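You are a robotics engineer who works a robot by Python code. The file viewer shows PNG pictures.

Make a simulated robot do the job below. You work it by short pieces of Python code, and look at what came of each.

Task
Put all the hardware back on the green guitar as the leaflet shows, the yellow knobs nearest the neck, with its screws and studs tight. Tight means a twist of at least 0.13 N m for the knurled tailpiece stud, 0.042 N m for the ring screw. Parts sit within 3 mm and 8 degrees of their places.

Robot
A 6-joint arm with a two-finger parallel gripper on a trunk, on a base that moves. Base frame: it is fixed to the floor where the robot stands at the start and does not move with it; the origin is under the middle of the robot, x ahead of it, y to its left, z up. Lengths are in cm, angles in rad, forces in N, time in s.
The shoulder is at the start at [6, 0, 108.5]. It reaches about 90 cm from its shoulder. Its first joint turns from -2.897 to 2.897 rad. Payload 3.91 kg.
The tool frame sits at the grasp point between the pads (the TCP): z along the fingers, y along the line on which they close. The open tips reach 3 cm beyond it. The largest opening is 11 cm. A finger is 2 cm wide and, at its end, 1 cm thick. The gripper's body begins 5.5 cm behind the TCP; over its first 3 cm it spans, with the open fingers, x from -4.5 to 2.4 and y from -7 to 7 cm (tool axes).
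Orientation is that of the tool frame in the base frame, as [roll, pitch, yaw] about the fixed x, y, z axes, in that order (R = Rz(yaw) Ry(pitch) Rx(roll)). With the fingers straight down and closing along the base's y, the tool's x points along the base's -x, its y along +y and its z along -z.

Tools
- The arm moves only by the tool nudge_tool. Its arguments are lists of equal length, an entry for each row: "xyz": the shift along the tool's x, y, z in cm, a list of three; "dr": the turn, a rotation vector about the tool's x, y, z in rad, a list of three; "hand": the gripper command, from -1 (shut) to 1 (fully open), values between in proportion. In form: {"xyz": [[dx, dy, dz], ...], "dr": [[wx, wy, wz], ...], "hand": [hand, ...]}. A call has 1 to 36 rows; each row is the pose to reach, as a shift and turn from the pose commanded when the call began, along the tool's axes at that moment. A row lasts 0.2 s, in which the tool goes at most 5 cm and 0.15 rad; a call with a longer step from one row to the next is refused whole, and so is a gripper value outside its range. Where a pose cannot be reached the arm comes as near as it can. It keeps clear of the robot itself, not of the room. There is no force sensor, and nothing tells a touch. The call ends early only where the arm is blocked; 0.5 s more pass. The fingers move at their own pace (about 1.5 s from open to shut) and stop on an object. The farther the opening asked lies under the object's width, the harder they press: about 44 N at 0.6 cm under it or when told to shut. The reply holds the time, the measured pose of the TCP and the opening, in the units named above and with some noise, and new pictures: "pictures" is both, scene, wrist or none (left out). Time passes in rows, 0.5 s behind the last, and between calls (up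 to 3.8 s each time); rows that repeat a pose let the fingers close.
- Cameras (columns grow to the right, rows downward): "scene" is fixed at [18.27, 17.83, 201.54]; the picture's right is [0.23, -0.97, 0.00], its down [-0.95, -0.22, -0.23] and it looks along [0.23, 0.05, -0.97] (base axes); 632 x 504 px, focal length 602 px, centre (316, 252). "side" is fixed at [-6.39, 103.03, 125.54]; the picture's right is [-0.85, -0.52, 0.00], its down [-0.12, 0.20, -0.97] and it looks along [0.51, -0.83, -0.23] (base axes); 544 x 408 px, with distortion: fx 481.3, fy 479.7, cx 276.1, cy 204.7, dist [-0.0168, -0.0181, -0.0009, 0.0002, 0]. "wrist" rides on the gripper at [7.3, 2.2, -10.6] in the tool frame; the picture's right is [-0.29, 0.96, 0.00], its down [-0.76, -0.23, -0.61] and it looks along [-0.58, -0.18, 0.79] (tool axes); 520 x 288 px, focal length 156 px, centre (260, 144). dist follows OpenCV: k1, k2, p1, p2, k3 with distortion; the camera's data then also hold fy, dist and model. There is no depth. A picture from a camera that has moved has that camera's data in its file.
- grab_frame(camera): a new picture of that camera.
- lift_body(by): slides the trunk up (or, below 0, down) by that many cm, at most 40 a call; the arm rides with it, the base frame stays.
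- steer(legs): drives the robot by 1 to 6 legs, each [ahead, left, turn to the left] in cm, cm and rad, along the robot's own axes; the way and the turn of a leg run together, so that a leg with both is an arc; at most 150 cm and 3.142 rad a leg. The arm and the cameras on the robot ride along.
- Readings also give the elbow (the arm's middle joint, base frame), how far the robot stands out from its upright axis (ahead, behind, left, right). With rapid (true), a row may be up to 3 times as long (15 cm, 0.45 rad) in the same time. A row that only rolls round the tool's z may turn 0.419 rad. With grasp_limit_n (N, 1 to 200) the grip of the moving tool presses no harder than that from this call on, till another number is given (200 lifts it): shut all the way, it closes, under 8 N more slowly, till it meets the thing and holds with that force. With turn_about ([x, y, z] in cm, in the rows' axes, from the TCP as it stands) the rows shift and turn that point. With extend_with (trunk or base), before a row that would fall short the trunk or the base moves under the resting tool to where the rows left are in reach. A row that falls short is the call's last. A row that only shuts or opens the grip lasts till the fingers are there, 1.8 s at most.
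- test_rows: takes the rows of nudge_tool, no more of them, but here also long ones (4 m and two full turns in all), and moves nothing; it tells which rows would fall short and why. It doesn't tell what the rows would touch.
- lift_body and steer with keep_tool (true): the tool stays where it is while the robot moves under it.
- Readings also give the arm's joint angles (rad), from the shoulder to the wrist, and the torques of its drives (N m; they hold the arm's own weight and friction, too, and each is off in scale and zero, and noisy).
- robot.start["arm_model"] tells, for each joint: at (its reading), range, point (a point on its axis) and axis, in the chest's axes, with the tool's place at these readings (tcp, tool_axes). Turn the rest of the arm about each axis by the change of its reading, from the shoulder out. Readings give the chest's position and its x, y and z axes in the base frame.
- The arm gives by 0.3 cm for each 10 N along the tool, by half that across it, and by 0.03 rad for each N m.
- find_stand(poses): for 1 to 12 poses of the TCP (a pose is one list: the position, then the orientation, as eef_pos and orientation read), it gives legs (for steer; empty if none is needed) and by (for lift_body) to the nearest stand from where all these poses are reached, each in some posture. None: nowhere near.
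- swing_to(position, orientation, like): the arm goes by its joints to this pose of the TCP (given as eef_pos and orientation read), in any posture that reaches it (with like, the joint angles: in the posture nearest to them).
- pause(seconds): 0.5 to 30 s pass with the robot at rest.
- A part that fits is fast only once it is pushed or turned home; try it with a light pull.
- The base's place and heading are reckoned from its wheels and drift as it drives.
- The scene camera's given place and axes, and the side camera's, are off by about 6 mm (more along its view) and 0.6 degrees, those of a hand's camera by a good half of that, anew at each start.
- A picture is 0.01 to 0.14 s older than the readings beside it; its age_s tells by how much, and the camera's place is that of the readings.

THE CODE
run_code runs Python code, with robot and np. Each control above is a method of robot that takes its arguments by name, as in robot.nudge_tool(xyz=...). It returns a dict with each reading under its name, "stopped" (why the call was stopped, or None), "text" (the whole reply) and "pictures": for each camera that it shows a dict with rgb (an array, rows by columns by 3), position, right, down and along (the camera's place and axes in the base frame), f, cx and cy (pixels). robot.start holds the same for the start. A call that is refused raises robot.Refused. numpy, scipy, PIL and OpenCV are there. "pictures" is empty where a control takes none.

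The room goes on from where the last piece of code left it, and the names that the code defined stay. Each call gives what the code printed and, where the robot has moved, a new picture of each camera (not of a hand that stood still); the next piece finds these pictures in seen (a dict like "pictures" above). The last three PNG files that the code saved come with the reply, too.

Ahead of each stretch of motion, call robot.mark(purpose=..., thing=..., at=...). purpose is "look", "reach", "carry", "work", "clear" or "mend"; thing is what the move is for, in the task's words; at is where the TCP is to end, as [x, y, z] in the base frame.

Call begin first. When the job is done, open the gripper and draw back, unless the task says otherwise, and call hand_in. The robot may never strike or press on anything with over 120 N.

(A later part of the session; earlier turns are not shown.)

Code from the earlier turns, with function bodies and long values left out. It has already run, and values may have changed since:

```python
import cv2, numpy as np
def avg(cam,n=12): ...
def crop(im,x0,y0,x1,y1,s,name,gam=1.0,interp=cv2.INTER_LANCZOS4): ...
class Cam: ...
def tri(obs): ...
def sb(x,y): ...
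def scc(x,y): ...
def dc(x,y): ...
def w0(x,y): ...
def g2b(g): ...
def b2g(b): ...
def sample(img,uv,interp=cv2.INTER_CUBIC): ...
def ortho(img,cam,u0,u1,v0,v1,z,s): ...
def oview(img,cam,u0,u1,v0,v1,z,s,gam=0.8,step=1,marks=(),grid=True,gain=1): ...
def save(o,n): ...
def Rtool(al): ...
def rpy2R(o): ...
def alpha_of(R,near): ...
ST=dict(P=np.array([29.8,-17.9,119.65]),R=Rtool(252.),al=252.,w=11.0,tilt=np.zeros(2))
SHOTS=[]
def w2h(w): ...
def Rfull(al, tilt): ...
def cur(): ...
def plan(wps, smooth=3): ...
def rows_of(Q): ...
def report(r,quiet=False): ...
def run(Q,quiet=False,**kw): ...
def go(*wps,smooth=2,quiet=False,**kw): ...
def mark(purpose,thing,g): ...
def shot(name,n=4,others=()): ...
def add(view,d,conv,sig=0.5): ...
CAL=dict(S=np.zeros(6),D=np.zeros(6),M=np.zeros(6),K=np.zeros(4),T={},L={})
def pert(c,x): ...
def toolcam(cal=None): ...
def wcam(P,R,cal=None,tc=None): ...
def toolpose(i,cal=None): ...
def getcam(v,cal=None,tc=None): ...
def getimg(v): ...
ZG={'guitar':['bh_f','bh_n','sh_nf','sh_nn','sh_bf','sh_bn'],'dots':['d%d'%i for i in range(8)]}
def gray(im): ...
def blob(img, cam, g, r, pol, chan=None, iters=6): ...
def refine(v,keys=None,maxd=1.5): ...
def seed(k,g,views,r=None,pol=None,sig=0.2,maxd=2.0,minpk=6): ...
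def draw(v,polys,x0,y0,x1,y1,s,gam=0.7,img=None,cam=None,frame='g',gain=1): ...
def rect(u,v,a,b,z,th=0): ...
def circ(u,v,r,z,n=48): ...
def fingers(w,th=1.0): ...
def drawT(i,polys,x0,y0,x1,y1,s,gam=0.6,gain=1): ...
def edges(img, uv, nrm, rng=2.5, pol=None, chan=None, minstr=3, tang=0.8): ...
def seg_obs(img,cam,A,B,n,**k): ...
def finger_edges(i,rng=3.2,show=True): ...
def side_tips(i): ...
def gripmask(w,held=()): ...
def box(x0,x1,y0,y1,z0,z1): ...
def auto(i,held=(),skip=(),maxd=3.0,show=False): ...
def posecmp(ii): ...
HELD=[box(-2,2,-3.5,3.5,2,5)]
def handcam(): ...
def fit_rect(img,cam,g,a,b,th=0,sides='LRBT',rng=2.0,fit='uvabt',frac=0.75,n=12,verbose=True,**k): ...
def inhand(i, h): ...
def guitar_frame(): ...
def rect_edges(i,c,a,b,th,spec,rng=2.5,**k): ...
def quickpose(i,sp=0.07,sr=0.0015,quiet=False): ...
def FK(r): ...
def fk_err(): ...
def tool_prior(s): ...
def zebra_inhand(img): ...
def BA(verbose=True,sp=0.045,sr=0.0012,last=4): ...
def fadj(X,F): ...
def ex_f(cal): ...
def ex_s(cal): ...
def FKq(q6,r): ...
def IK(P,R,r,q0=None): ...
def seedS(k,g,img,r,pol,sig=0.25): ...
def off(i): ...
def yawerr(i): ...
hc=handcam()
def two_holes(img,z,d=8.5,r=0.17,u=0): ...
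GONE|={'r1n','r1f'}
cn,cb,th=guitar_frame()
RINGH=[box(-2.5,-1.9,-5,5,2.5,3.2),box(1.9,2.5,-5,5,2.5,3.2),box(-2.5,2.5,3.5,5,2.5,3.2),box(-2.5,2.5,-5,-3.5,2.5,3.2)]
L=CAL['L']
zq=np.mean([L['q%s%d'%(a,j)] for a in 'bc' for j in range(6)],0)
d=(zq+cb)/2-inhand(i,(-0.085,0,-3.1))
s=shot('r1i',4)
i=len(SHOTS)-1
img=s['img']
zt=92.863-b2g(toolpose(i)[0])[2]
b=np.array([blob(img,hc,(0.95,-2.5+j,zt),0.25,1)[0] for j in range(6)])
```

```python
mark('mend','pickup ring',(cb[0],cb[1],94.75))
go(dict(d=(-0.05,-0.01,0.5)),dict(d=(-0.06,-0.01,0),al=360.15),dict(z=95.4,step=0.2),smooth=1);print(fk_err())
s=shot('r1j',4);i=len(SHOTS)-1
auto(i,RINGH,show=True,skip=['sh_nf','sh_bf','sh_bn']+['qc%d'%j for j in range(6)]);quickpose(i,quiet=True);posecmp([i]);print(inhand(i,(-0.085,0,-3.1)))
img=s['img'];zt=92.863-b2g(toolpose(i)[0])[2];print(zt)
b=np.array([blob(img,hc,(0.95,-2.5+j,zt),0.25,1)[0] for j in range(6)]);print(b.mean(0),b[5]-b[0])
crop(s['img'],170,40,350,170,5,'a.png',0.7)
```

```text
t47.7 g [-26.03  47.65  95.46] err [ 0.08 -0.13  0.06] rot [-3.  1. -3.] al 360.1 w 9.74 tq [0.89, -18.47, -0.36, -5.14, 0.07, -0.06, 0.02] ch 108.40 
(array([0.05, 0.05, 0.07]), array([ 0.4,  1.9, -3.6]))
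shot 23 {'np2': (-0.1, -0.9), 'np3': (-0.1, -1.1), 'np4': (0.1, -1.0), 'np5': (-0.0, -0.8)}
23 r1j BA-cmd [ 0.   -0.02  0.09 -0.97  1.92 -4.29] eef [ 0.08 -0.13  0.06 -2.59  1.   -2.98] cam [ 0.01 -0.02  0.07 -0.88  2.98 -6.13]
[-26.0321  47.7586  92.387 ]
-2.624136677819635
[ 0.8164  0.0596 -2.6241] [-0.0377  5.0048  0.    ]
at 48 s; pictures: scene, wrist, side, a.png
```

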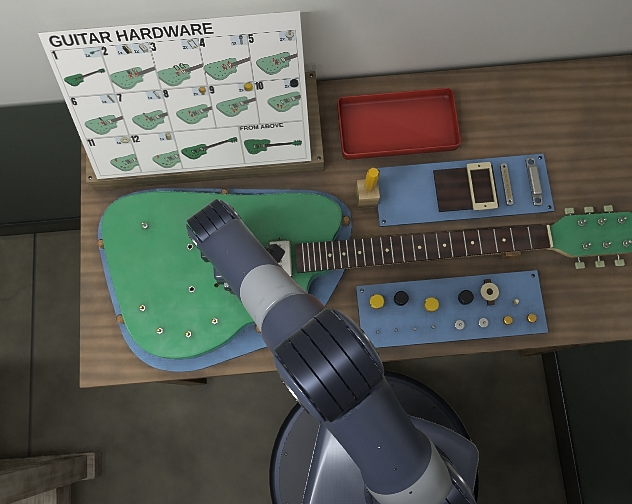

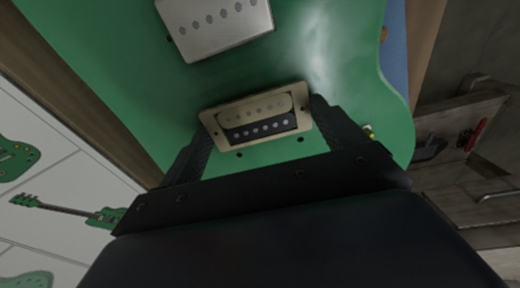

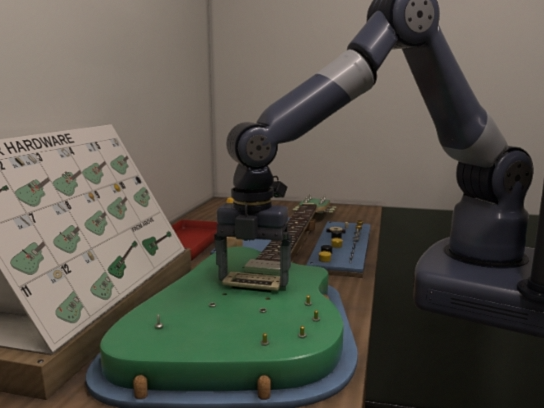

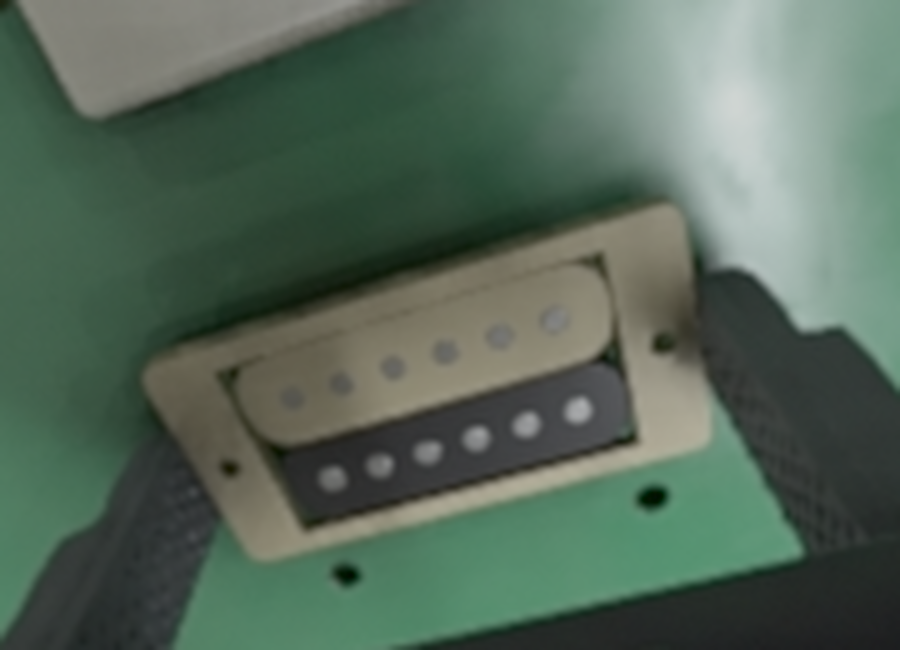

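```python
mark('carry','pickup ring',(cb[0],cb[1],94.7))
go(dict(d=(0.05,0.03,-0.5),step=0.3),dict(z=94.42,step=0.25));print(fk_err())
s=shot('r1k',4);i=len(SHOTS)-1
auto(i,RINGH,show=True,skip=['sh_nf','sh_bf','sh_bn']+['q%s%d'%(a,j) for j in range(6) for a in 'bc']);quickpose(i,quiet=True);posecmp([i]);print(inhand(i,(-0.085,0,-3.1)))
crop(s['img'],170,40,350,170,5,'a.png',0.7)
```

```text
t48.9 g [-25.91  47.73  94.72] err [ 0.16 -0.08  0.3 ] rot [-5. -1. -3.] al 360.1 w 9.74 tq [1.67, -15.66, -0.39, -4.6, -0.19, -0.43, 0.05] ch 108.41 
(array([ 0.14, -0.04,  0.26]), array([-4.9, -0.7, -2.2]))
shot 24 {'np1': (-0.4, -0.6), 'np2': (-0.5, -0.8), 'np3': (-0.4, -0.8), 'np4': (-0.2, -0.5), 'np5': (0.1, -0.6)}
24 r1k BA-cmd [ 0.09 -0.07  0.36 -4.69  0.03 -3.82] eef [ 0.16 -0.08  0.3  -4.59 -1.01 -2.98] cam [ 0.07 -0.07  0.34 -5.08  2.39 -5.05]
[-25.8929  47.721   91.6846]
at 49 s; pictures: scene, wrist, side, a.png
```

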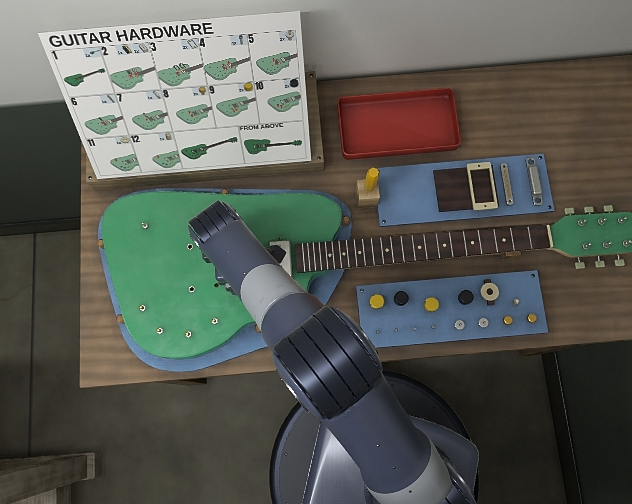

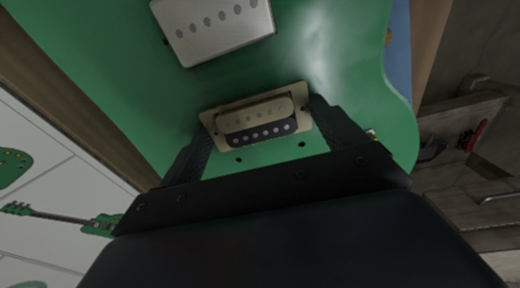

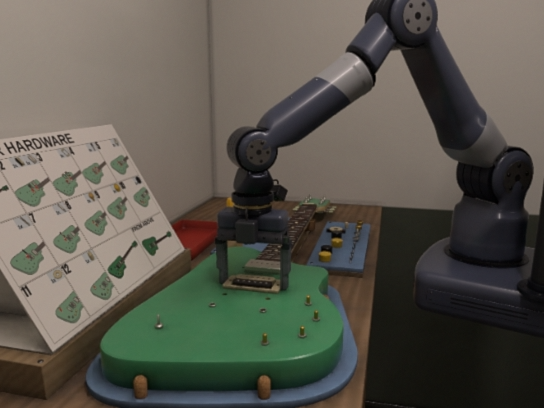

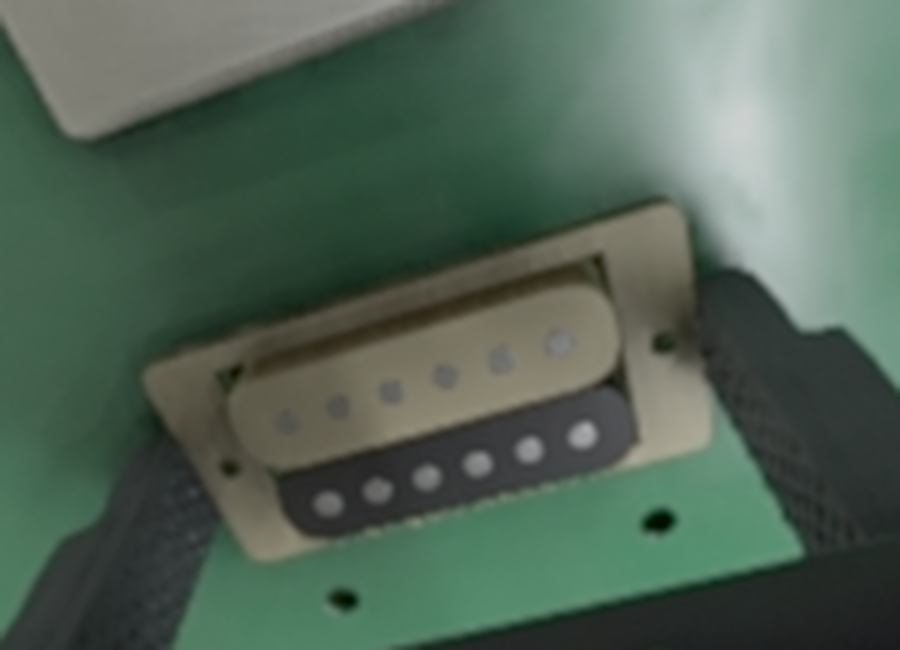

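```python
for j in (21,22,23,24):
    if j>21: seed('bh_f',CAL['L']['bh_f'],[j]);seed('bh_n',CAL['L']['bh_n'],[j])
for j in (16,17,18): 
    auto(j,HELD,skip=['sh_nf']+['q%s%d'%(a,k) for k in range(6) for a in 'bc']);seed('bh_f',CAL['L']['bh_f'],[j])
BA(last=4)
cn,cb,th=guitar_frame();print(cn,cb,np.degrees(th))
for k in ['sh_nf','sh_nn','sh_bf','sh_bn','bh_f','bh_n','th_f','th_n','np0','np5']: print(k,CAL['L'][k].round(3))
hc=handcam()
for j in (22,23,24):
    p=fit_rect(getimg(j),hc,(0,0,-2.55),4.81,9.80,frac=0.6,sides='LR' if j<24 else 'L',fit='ut')
    print(j,inhand(j,(p[0],0,-2.55)))
c=getcam(24);zr=b2g(toolpose(24)[0])[2]-2.55
print(blob(getimg(24),c,(-25.9,52.0,zr),0.17,-1),blob(getimg(24),c,(-25.9,43.5,zr),0.17,-1))
save(oview(getimg(24),c,-31.5,-22.5,42,54,zr,80,step=.5,gain=1.5,marks=[CAL['L']['sh_bf'][:2],CAL['L']['sh_bn'][:2]]),'a.png')
```

```text
shot 16 ['np2', 'np3', 'np4', 'np5']
shot 17 ['np2', 'np3', 'np4', 'np5']
shot 18 ['np2', 'np3', 'np4', 'np5']
cost 62.1 1066
M [-0.3498  0.1988  0.2979 -0.0039 -0.0021  0.0114] +- [0.0305 0.0262 0.0944 0.001  0.0017 0.0009]
K [-0.0366  0.0449 -0.1222  0.    ] +- [0.2286 0.2045 0.27   0.0006]
F [-0.0287  0.0894 -0.0138] +- [0.0259 0.0194 0.0771]
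21 10 rms 0.08 [] [-0.0127  0.0052  0.0279 -0.0001  0.      0.0004]
22 8 rms 0.08 [] [-0.0055 -0.0283  0.0163 -0.      0.      0.    ]
23 6 rms 0.09 [] [ 0.0042  0.0485 -0.0204  0.0001 -0.      0.0001]
24 7 rms 0.10 [] [-0.0191  0.0331  0.0174  0.0001 -0.0001 -0.0006]
[-17.9702  47.8204  91.6035] [-25.9597  47.8034  91.6026] 0.18491711247368844
sh_nf [-17.991  52.056  91.603]
sh_nn [-17.949  43.585  91.604]
sh_bf [-25.972  52.051  91.603]
sh_bn [-25.947  43.556  91.603]
bh_f [-30.368  51.458  91.603]
bh_n [-30.338  44.074  91.602]
th_f [-34.964  51.834  91.893]
th_n [-34.931  43.66   91.893]
np0 [-17.99   45.353  92.783]
np5 [-17.97   50.359  92.783]
rect u -0.083 v 0.000 a 4.810 b 9.800 th 0.27 deg z -2.55 rms 0.07 {'L': 10, 'R': 12}
22 [-25.8883  47.7273  93.3487]
rect u -0.090 v 0.000 a 4.810 b 9.800 th 0.25 deg z -2.55 rms 0.09 {'L': 12, 'R': 12}
23 [-26.0249  47.7602  92.8952]
rect u -0.106 v 0.000 a 4.810 b 9.800 th 0.08 deg z -2.55 rms 0.11 {'L': 12}
24 [-25.8708  47.7298  92.1857]
(array([-25.8927,  51.9715,  92.1857]), np.float32(34.027615)) (array([-25.8563,  43.4121,  92.1857]), np.float32(33.15941))
at 49 s; pictures: a.png
```

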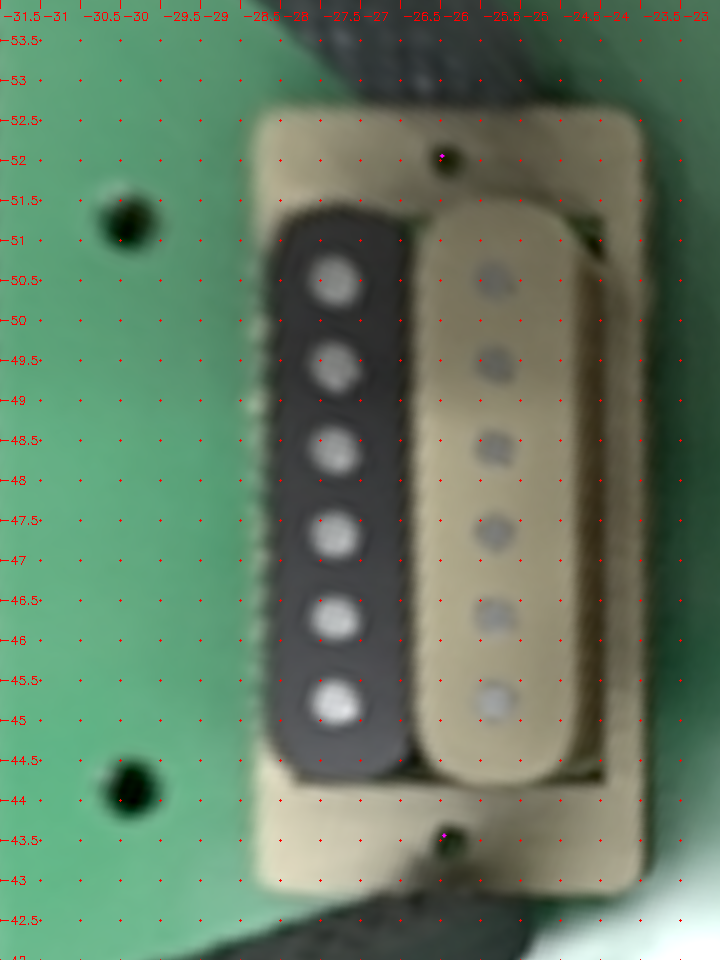

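```python
go(dict(d=(-0.03,0.0,0.25)),dict(d=(-0.02,0.05,0)),smooth=1);print(fk_err())
s=shot('r1l',4);i=len(SHOTS)-1
auto(i,RINGH,show=True,skip=['sh_nf','sh_bf','sh_bn']+['q%s%d'%(a,j) for j in range(6) for a in 'bc'])
seed('bh_f',CAL['L']['bh_f'],[i]);seed('bh_n',CAL['L']['bh_n'],[i]);quickpose(i,quiet=True);posecmp([i]);print(inhand(i,(-0.087,0,-2.55)),cb)
c=getcam(i);zr=b2g(toolpose(i)[0])[2]-2.55
print(blob(getimg(i),c,(-25.9,52.0,zr),0.17,-1),blob(getimg(i),c,(-25.9,43.5,zr),0.17,-1))
```

```text
t49.4 g [-26.06  47.7   94.82] err [ 0.06 -0.16  0.15] rot [-3. -1. -3.] al 360.1 w 9.74 tq [0.93, -18.33, -0.4, -5.01, 0.03, -0.03, 0.04] ch 108.40 
(array([0.12, 0.04, 0.04]), array([-1.3,  0.7, -3.6]))
shot 25 {'np2': (0.6, -0.0), 'np3': (0.6, 0.2), 'np4': (0.7, 0.3), 'np5': (0.8, 0.2)}
25 r1l BA-cmd [ 0.06 -0.03  0.08 -1.76 -0.2  -4.75] eef [ 0.06 -0.16  0.15 -2.59 -1.   -2.98] cam [-0.04 -0.09  0.04 -1.85  0.22 -5.98]
[-25.9613  47.8225  92.1988] [-25.9597  47.8034  91.6026]
(array([-25.9744,  52.0744,  92.1987]), np.float32(33.814575)) (array([-25.9205,  43.5074,  92.1987]), np.float32(32.75452))
at 49 s; pictures: scene, wrist, side
```

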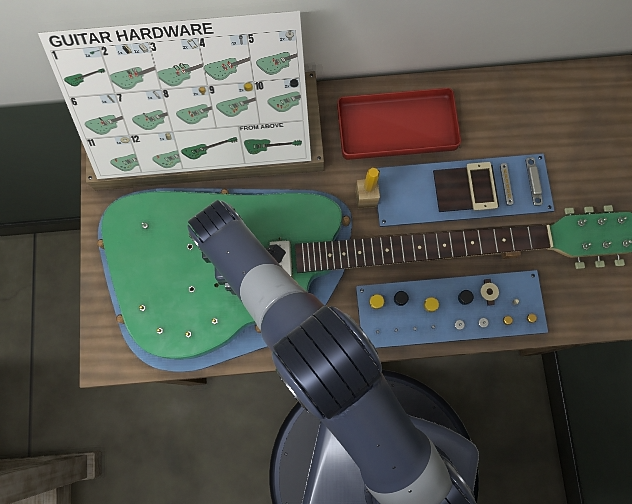

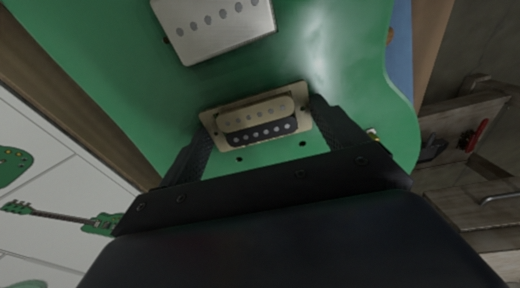

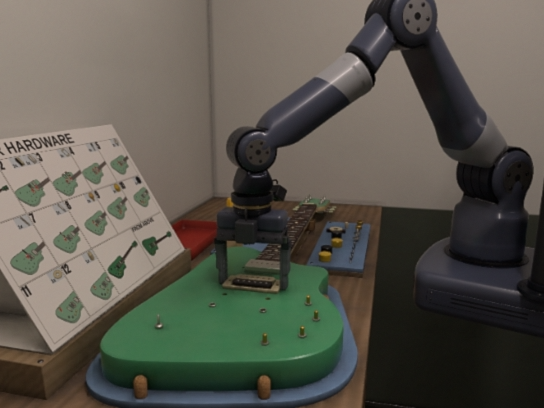

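```python
mark('clear','pickup ring',(-26,47.8,99))
go(dict(w=10.9),smooth=1,quiet=True)
r2=(CAL['L']['r2n']+CAL['L']['r2f'])/2
mark('reach','second pickup ring',(r2[0],r2[1],90.55))
go(dict(z=99,step=2.5),dict(p=(12,49.5,100)),dict(p=(22.75,59.5,96.5)),dict(p=(22.78,60.58,92.0),al=360.1,step=2.2));print(fk_err())
s=shot('r2',6,('scene',));i=len(SHOTS)-1
auto(i,show=True);quickpose(i);posecmp([i])
p=fit_rect(getimg(i),getcam(i),r2,4.8,9.8,frac=0.6)
crop(s['img'],100,0,420,200,4,'a.png',0.7)
save(oview(s['scene'],getcam('S'),-30,-14,42,54,92.2,60,marks=[CAL['L'][k][:2] for k in('sh_bf','sh_bn')]),'b.png')
print([blob(s['scene'],getcam('S'),(*CAL['L'][k][:2],92.2),0.18,-1)[0] for k in('sh_bf','sh_bn')])
```

```text
t54.4 g [22.92 60.54 92.06] err [ 0.14 -0.04  0.06] rot [-3.  1. -2.] al 360.1 w 10.91 tq [0.97, -21.94, -0.42, -5.64, 0.08, -0.06, 0.01] ch 108.53 
(array([0.1 , 0.13, 0.11]), array([-3.5,  1.1, -3.7]))
shot 26 {'d6': (-2.0, 0.5), 'd7': (-2.6, 1.1), 'r2n': (-1.3, 0.6), 'r2f': (-0.9, 0.5)}
quickpose [-0.1062 -0.0634  0.009   0.0001  0.0004  0.0002] res/sig [0.6, -0.0, -0.3, 0.1, 0.1, 0.1, -0.0, -0.4]
26 r2 BA-cmd [ 0.14 -0.04  0.08 -2.89  0.76 -3.01] eef [ 0.14 -0.04  0.06 -2.59  1.   -2.11] cam [ 0.09  0.14  0.04 -1.46 -0.47 -3.9 ]
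rect u 22.885 v 60.483 a 4.857 b 9.800 th 0.30 deg z 87.98 rms 0.12 {'L': 12, 'R': 12, 'B': 12, 'T': 12}
[array([-25.9404,  52.0567,  92.2   ]), array([-25.9408,  43.5682,  92.2   ])]
at 54 s; pictures: scene, wrist, side, a.png, b.png
```

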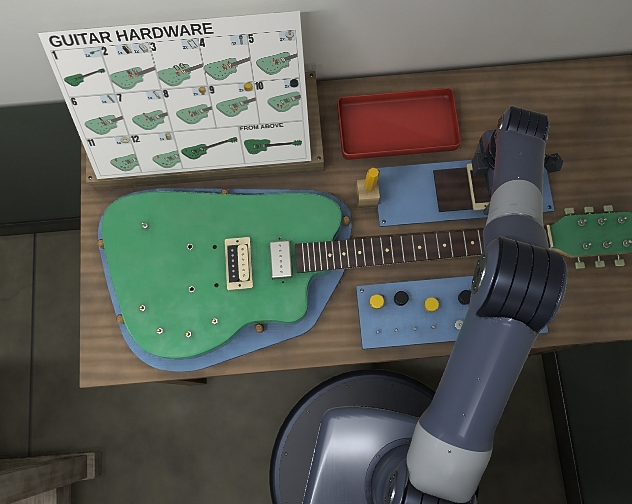

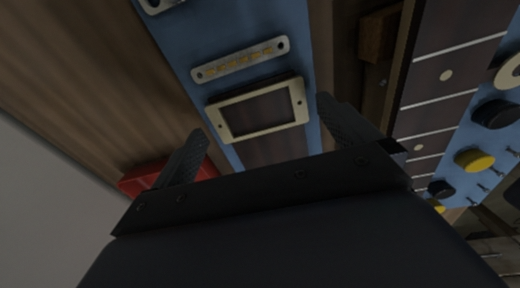

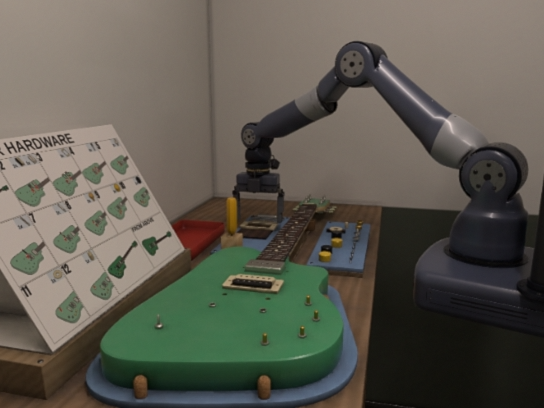

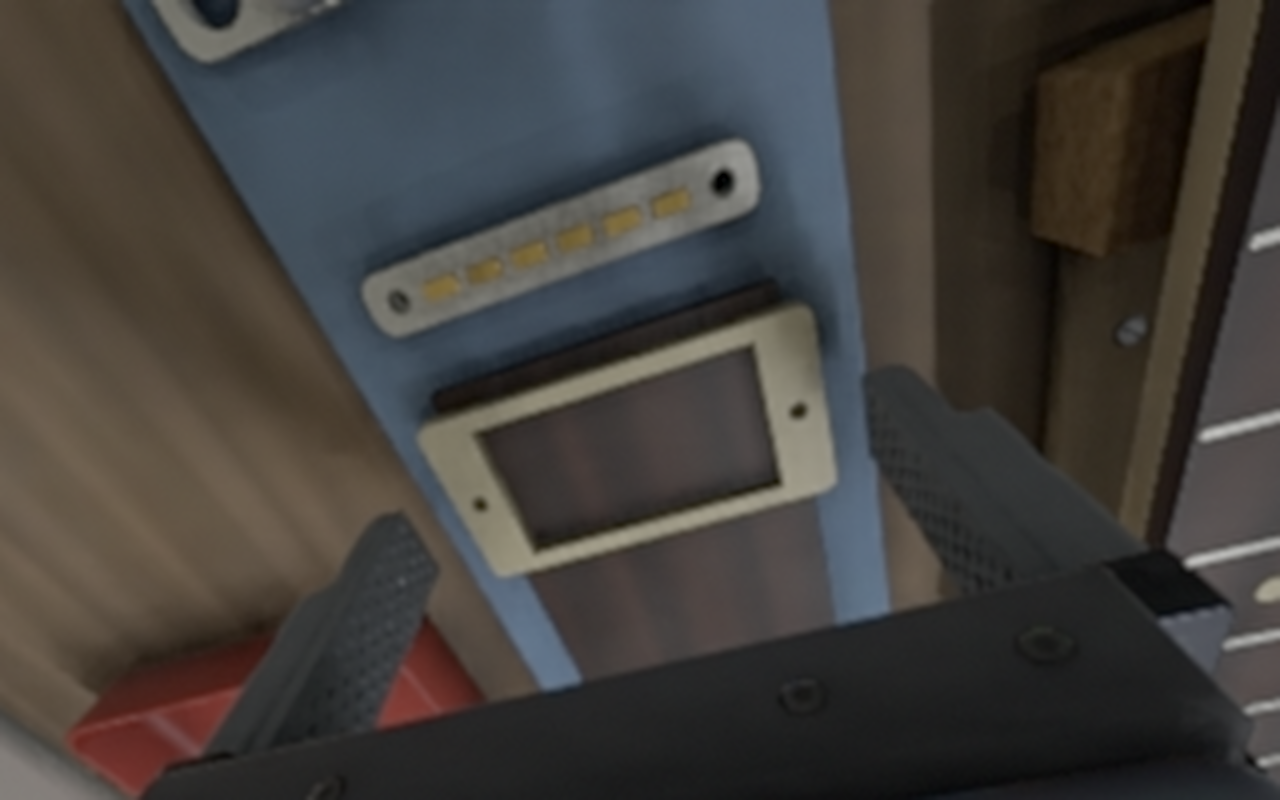

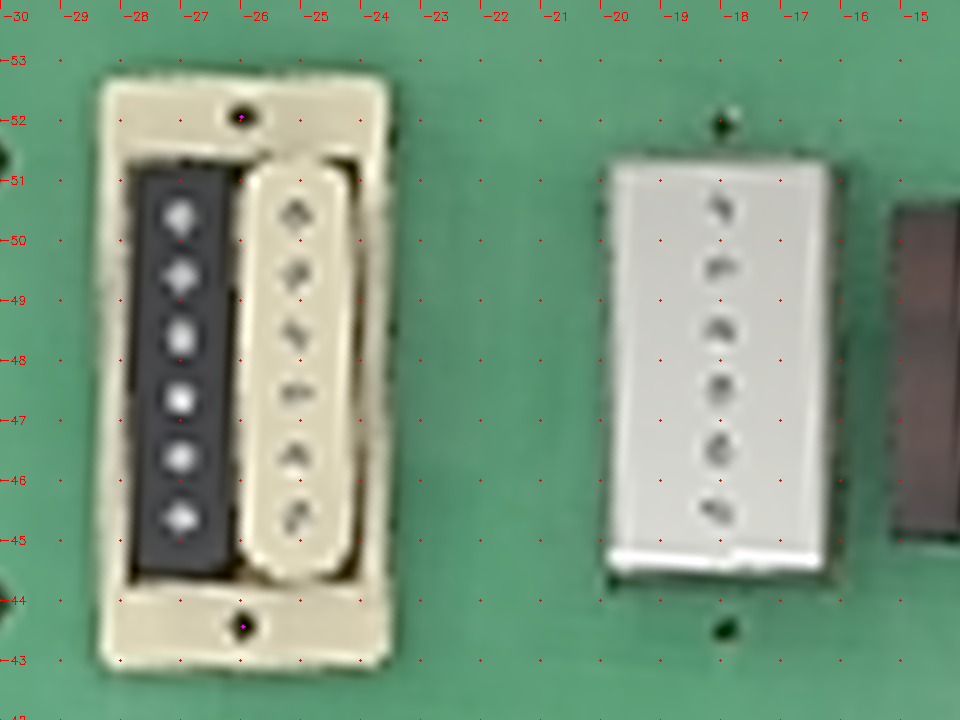

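```python
sc=s['scene']
GONE|={'q%s%d'%(a,j) for j in range(6) for a in 'bc'}|{'sh_bf','sh_bn'}
for j in range(6): seedS('wb%d'%j,(-26.9,45.25+j,92.8),sc,0.25,1)
ZG['np']+=['wb%d'%j for j in range(6)]
seedS('rb_f',(-25.94,52.05,92.2),sc,0.18,-1);seedS('rb_n',(-25.94,43.56,92.2),sc,0.18,-1)
tgt=np.array([22.89,60.48,r2[2]-0.45+3])-off(i)
go(dict(p=tgt,al=360.2-yawerr(i),step=0.8),quiet=True)
go(dict(w=9.1),smooth=1)
assert abs(ST['r']['grip_width']-9.75)<0.1
GONE|={'r2n','r2f'}
mark('carry','second pickup ring',(cn[0],cn[1],94.75))
go(dict(z=93.5,step=2),dict(p=(22,57,97.5)),dict(p=(14,49,99.5)),dict(p=(-15,47.8,99.5)),dict(p=(cn[0]-0.05,cn[1]+0.05,98.3),al=360.1),dict(z=96.15,step=1.1));print(fk_err())
s=shot('r2h',6);i=len(SHOTS)-1
auto(i,RINGH,show=True,skip=['sh_nf','sh_nn']);quickpose(i);posecmp([i])
p=fit_rect(s['img'],hc,(0,0,-2.55),4.81,9.80,frac=0.6,sides='LR',fit='uat')
print(inhand(i,(p[0],0,-3.1)),np.mean([CAL['L']['np%d'%j] for j in range(6)],0))
img=s['img'];zt=92.79-b2g(toolpose(i)[0])[2]
save(np.hstack([oview(img,hc,-3.5,3.5,-5.5,5.5,z,100,step=.5,gain=1.5) for z in(-2.55,zt)]),'a.png')
```

```text
t56.3 g [22.83 60.41 90.59] err [ 0.07 -0.11  0.14] rot [1. 1. 2.] al 360.4 w 9.70 tq [0.88, -19.99, -0.33, -5.54, 0.09, -0.02, 0.02] ch 108.54 
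t60.3 g [-17.99  47.92  96.29] err [0.03 0.05 0.14] rot [-5.  1.  4.] al 360.1 w 9.70 tq [0.81, -16.36, -0.34, -5.15, 0.03, -0.03, 0.04] ch 108.47 
(array([-0.05,  0.04,  0.08]), array([-4.7, -0.8,  5.3]))
shot 27 {'np0': (0.1, 0.4), 'np1': (0.2, 0.4), 'np2': (0.2, 0.3), 'np3': (0.3, 0.2), 'np4': (-0.2, 0.5), 'np5': (0.1, 0.3)}
quickpose [ 0.0111 -0.0208 -0.0299 -0.     -0.      0.0001] res/sig [0.3, -0.2, -0.3, -0.1, -0.5, 0.2, -0.7, 0.5, 1.6, -0.6, -0.1, 0.1]
27 r2h BA-cmd [ 0.02  0.05  0.05 -4.12  0.06  4.42] eef [ 0.03  0.05  0.14 -4.6   0.98  3.89] cam [-0.    0.04  0.   -3.05  0.09  3.8 ]
rect u -0.043 v 0.000 a 4.810 b 9.800 th -0.04 deg z -2.55 rms 0.06 {'L': 11, 'R': 12}
[-17.9611  47.9035  93.0961] [-17.9784  47.8601  92.7834]
at 60 s; pictures: scene, wrist, side, a.png
```

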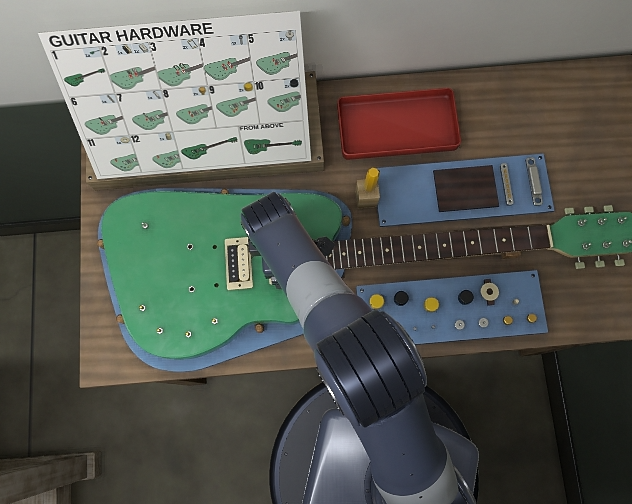

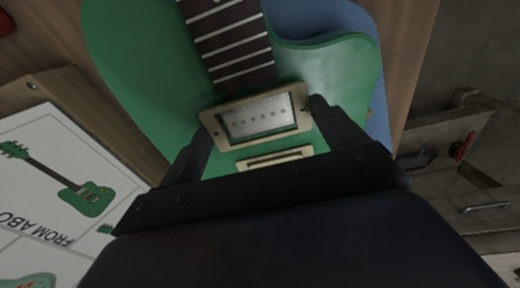

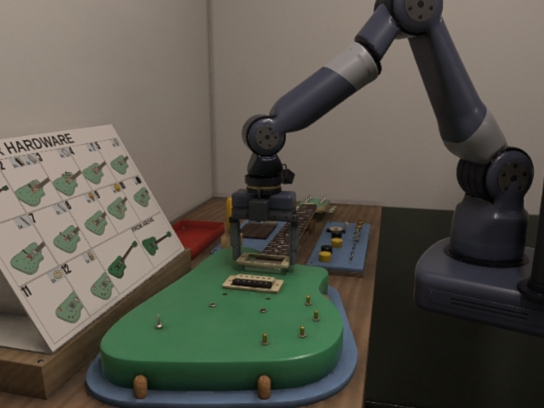

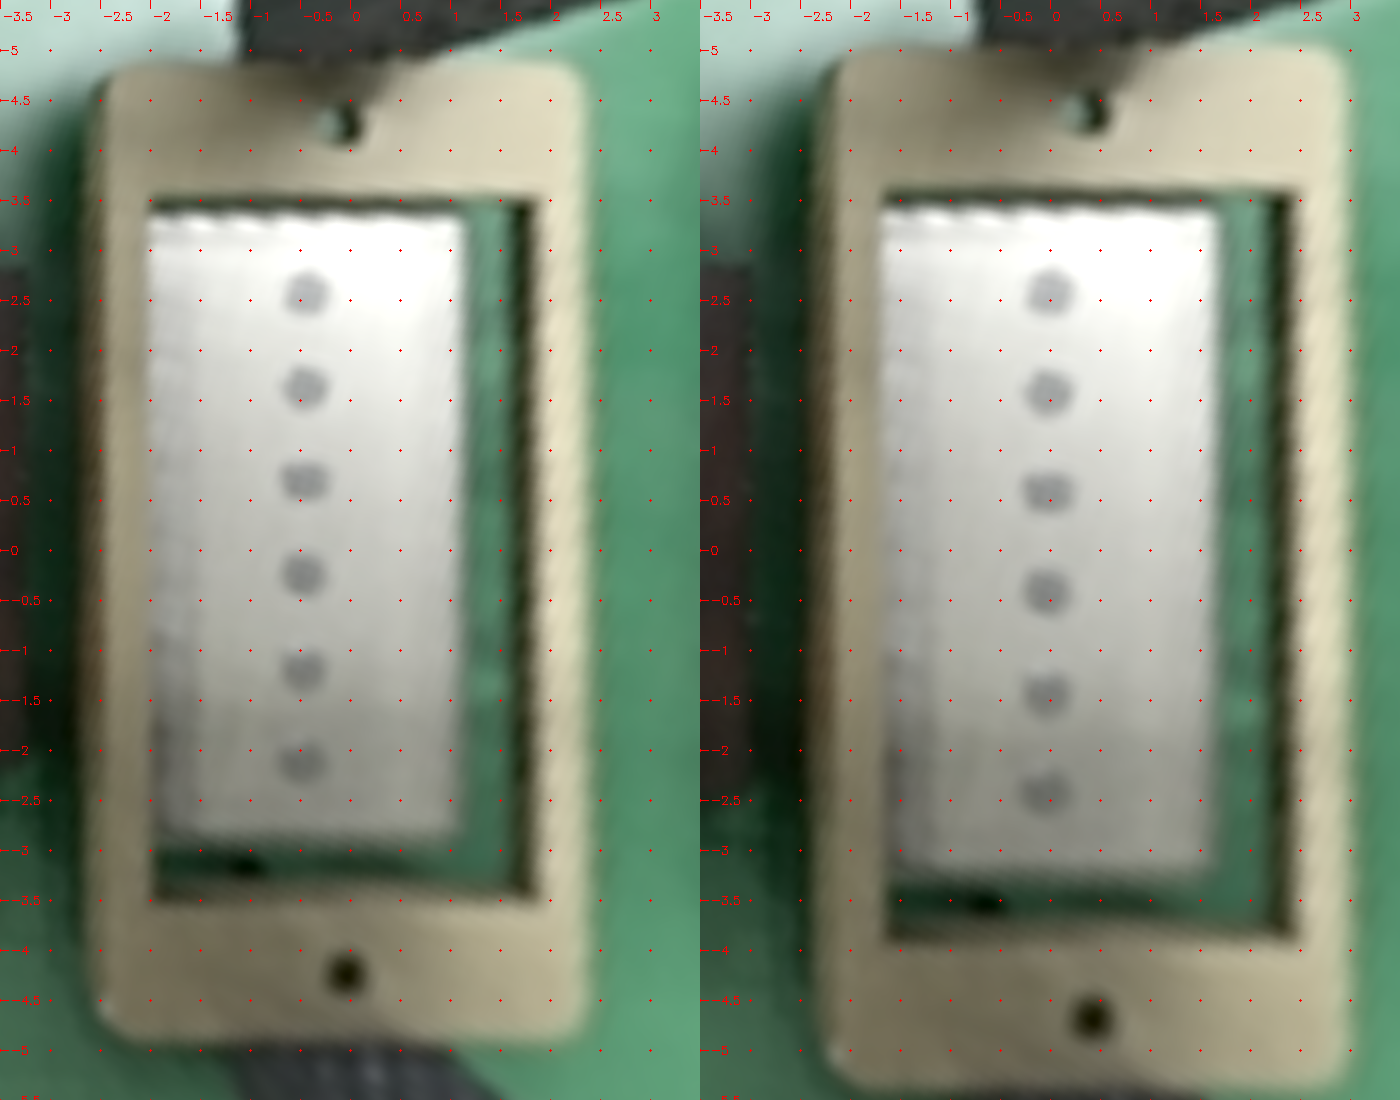

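```python
go(dict(d=(-0.03,-0.065,-0.1),al=359.8),dict(z=95.5,step=0.2),smooth=1);print(fk_err())
s=shot('r2i',4);i=len(SHOTS)-1
auto(i,RINGH,show=True,skip=['sh_nf','sh_nn']);quickpose(i,quiet=True);posecmp([i])
print(inhand(i,(-0.05,0,-3.1)),cn)
img=s['img'];zt=92.79-b2g(toolpose(i)[0])[2]
save(np.hstack([oview(img,hc,-3.5,3.5,-5.5,5.5,z,70,step=.5,gain=1.3) for z in(-2.55,zt)]),'a.png')
```

```text
t61.3 g [-18.1   47.7   95.94] err [-0.05 -0.11  0.44] rot [7. 3. 2.] al 359.8 w 9.70 tq [0.43, -13.04, -0.42, -3.47, 0.12, 0.0, 0.03] ch 108.49 
(array([-0.07, -0.02,  0.42]), array([9.3, 1.3, 0.4]))
shot 28 {'np0': (-0.8, 1.1), 'np1': (-0.6, 1.2), 'np2': (-0.7, 1.2), 'np3': (-0.7, 0.9), 'np4': (-1.0, 0.8), 'np5': (-0.6, 0.5)}
28 r2i BA-cmd [ 0.04 -0.1   0.34  8.63  1.69  1.49] eef [-0.05 -0.11  0.44  6.6   2.98  2.12] cam [ 0.06  0.08  0.27  9.2   0.97 -0.24]
[-17.9647  47.7281  92.7373] [-17.9702  47.8204  91.6035]
at 61 s; pictures: scene, wrist, side, a.png
```

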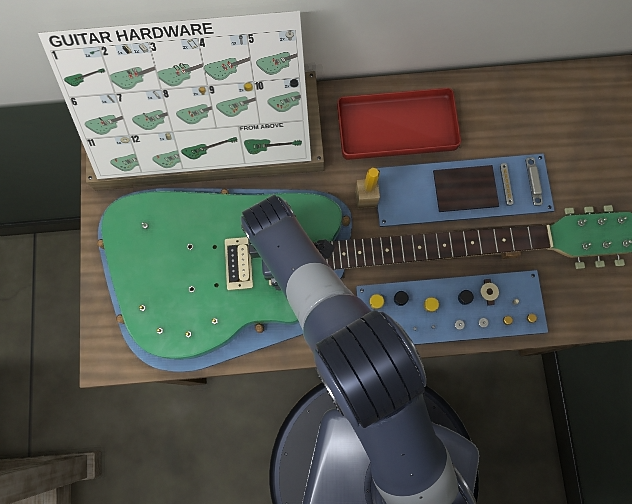

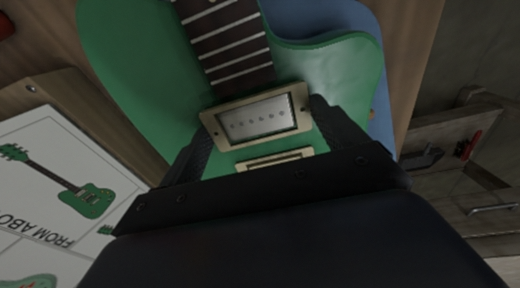

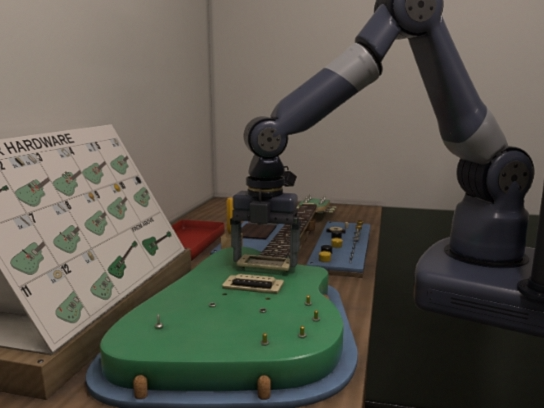

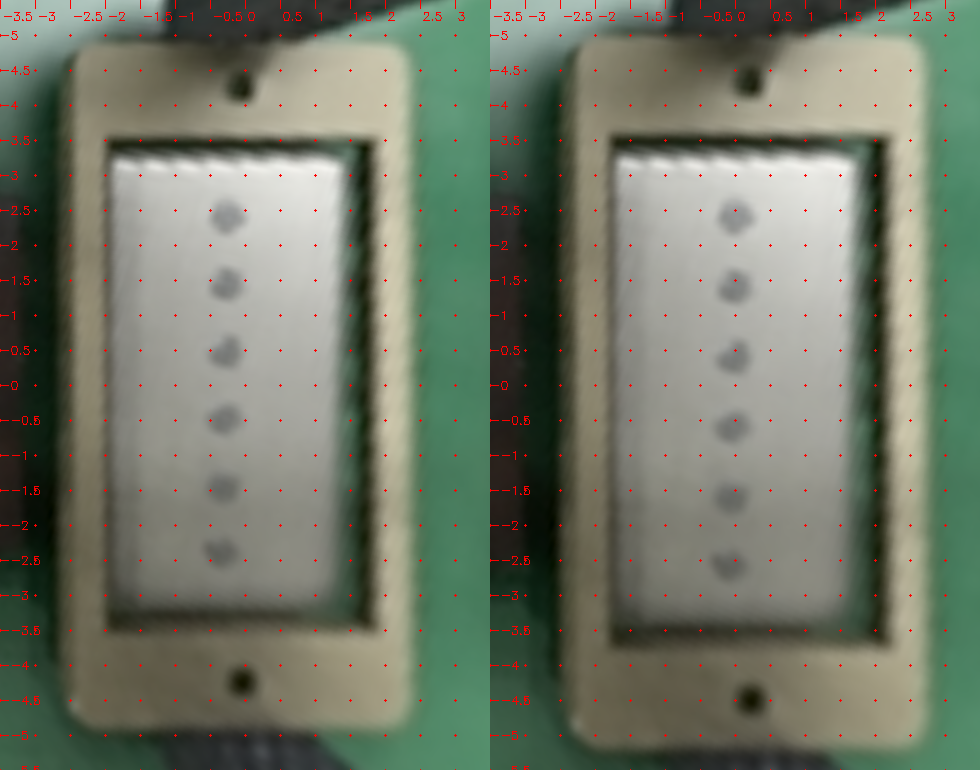

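```python
mark('mend','second pickup ring',(cn[0],cn[1],94.75))
go(dict(d=(0,0.03,0.25)),dict(d=(-0.02,0.07,0),n=2),smooth=1);print(fk_err())
s=shot('r2j',4);i=len(SHOTS)-1
auto(i,RINGH,show=True,skip=['sh_nf','sh_nn']);quickpose(i,quiet=True);posecmp([i])
print(inhand(i,(-0.05,0,-3.1)),cn)
img=s['img'];zt=92.79-b2g(toolpose(i)[0])[2]
save(np.hstack([oview(img,hc,-3.5,3.5,-5.5,5.5,z,70,step=.5,gain=1.3) for z in(-2.55,zt)]),'a.png')
```

```text
t62.1 g [-17.98  47.84  95.86] err [ 0.09 -0.07  0.11] rot [-0. -1.  2.] al 359.8 w 9.70 tq [1.32, -17.0, -0.4, -4.86, 0.16, 0.0, -0.03] ch 108.47 
(array([-0.03, -0.04,  0.07]), array([-0.4, -0.6,  1.6]))
shot 29 {'np0': (-0.4, 0.6), 'np1': (-0.3, 0.7), 'np2': (-0.2, 0.6), 'np3': (-0.3, 0.6), 'np4': (-0.5, 0.4), 'np5': (-0.3, 0.4)}
29 r2j BA-cmd [ 0.05 -0.08  0.02 -0.31 -0.5   1.61] eef [ 0.09 -0.07  0.11 -0.41 -1.    2.13] cam [-0.02  0.02 -0.06 -0.37  0.24  0.27]
[-17.9704  47.8272  92.674 ] [-17.9702  47.8204  91.6035]
at 62 s; pictures: scene, wrist, side, a.png
```

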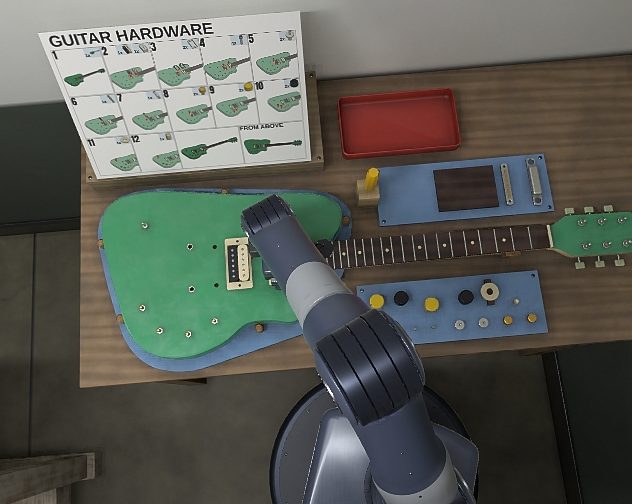

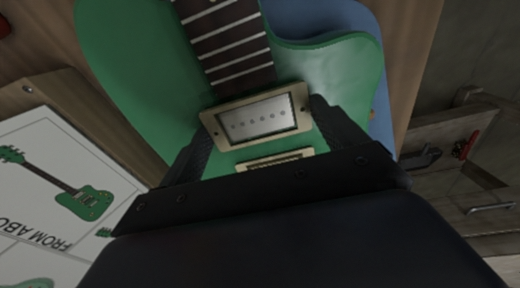

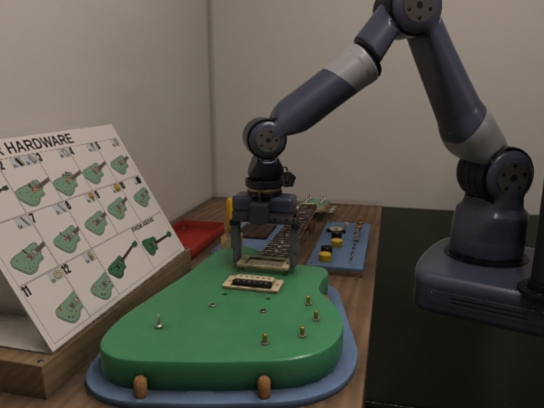

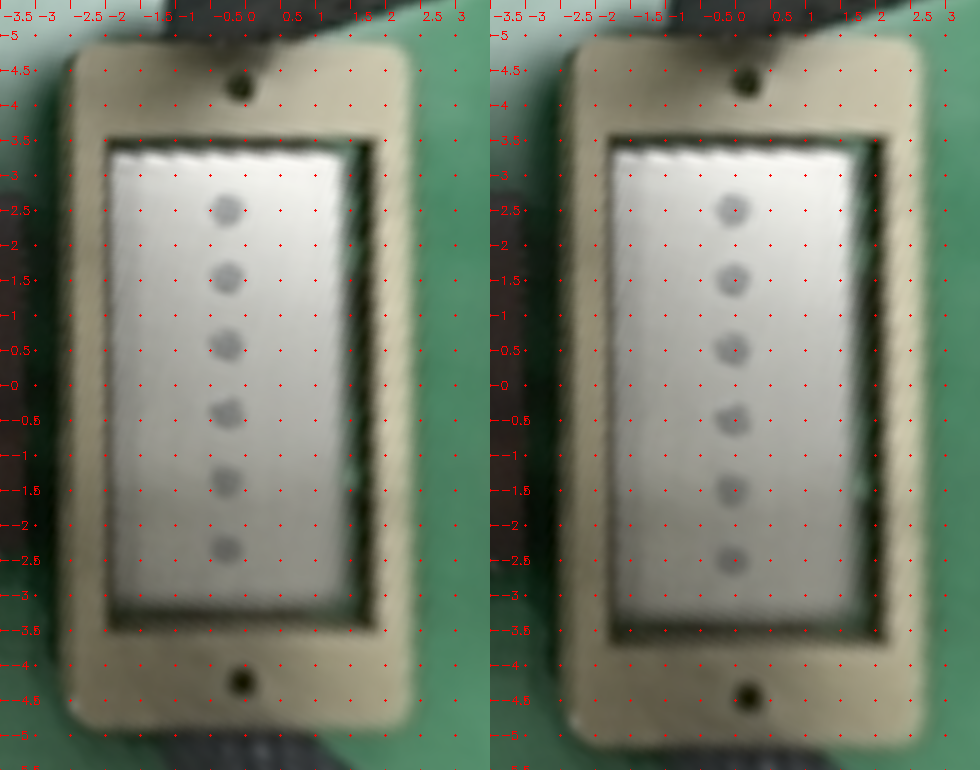

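```python
mark('carry','second pickup ring',(cn[0],cn[1],94.7))
go(dict(z=95.3,step=0.25),dict(z=94.66,al=360.0,step=0.25));print(fk_err())
s=shot('r2k',4);i=len(SHOTS)-1
auto(i,RINGH,show=True,skip=['sh_nf','sh_nn']);quickpose(i,quiet=True);posecmp([i])
print(inhand(i,(-0.05,0,-3.1)),cn)
c=getcam(i);zr=b2g(toolpose(i)[0])[2]-2.55
print(blob(getimg(i),c,(-17.98,52.0,zr),0.17,-1),blob(getimg(i),c,(-17.95,43.5,zr),0.17,-1))
save(oview(getimg(i),c,-24.5,-11.5,42,54,zr,70,step=.5,gain=1.5,marks=[CAL['L']['sh_nf'][:2],CAL['L']['sh_nn'][:2]]),'a.png')
```

```text
t63.8 g [-17.96  47.97  94.84] err [0.11 0.06 0.18] rot [-0.  0. -1.] al 360.0 w 9.70 tq [1.45, -16.31, -0.36, -4.83, 0.1, 0.1, -0.01] ch 108.48 
(array([-0.02, -0.05,  0.17]), array([ 0.6, -0.1, -1.9]))
shot 30 {'np0': (-0.6, 0.4), 'np1': (-0.5, 0.3), 'np2': (-0.5, 0.4), 'np3': (-0.7, 0.3), 'np4': (-0.6, 0.2)}
30 r2k BA-cmd [ 0.05 -0.09  0.13  0.21 -0.18 -1.65] eef [ 0.11  0.06  0.18 -0.41  0.   -1.36] cam [ 0.05 -0.1   0.09  0.27 -0.4  -2.28]
[-17.9647  47.8188  91.6869] [-17.9702  47.8204  91.6035]
(array([-17.9617,  52.0548,  92.2369]), np.float32(36.346302)) (array([-17.937 ,  43.5094,  92.2369]), np.float32(42.180687))
at 64 s; pictures: scene, wrist, side, a.png
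```

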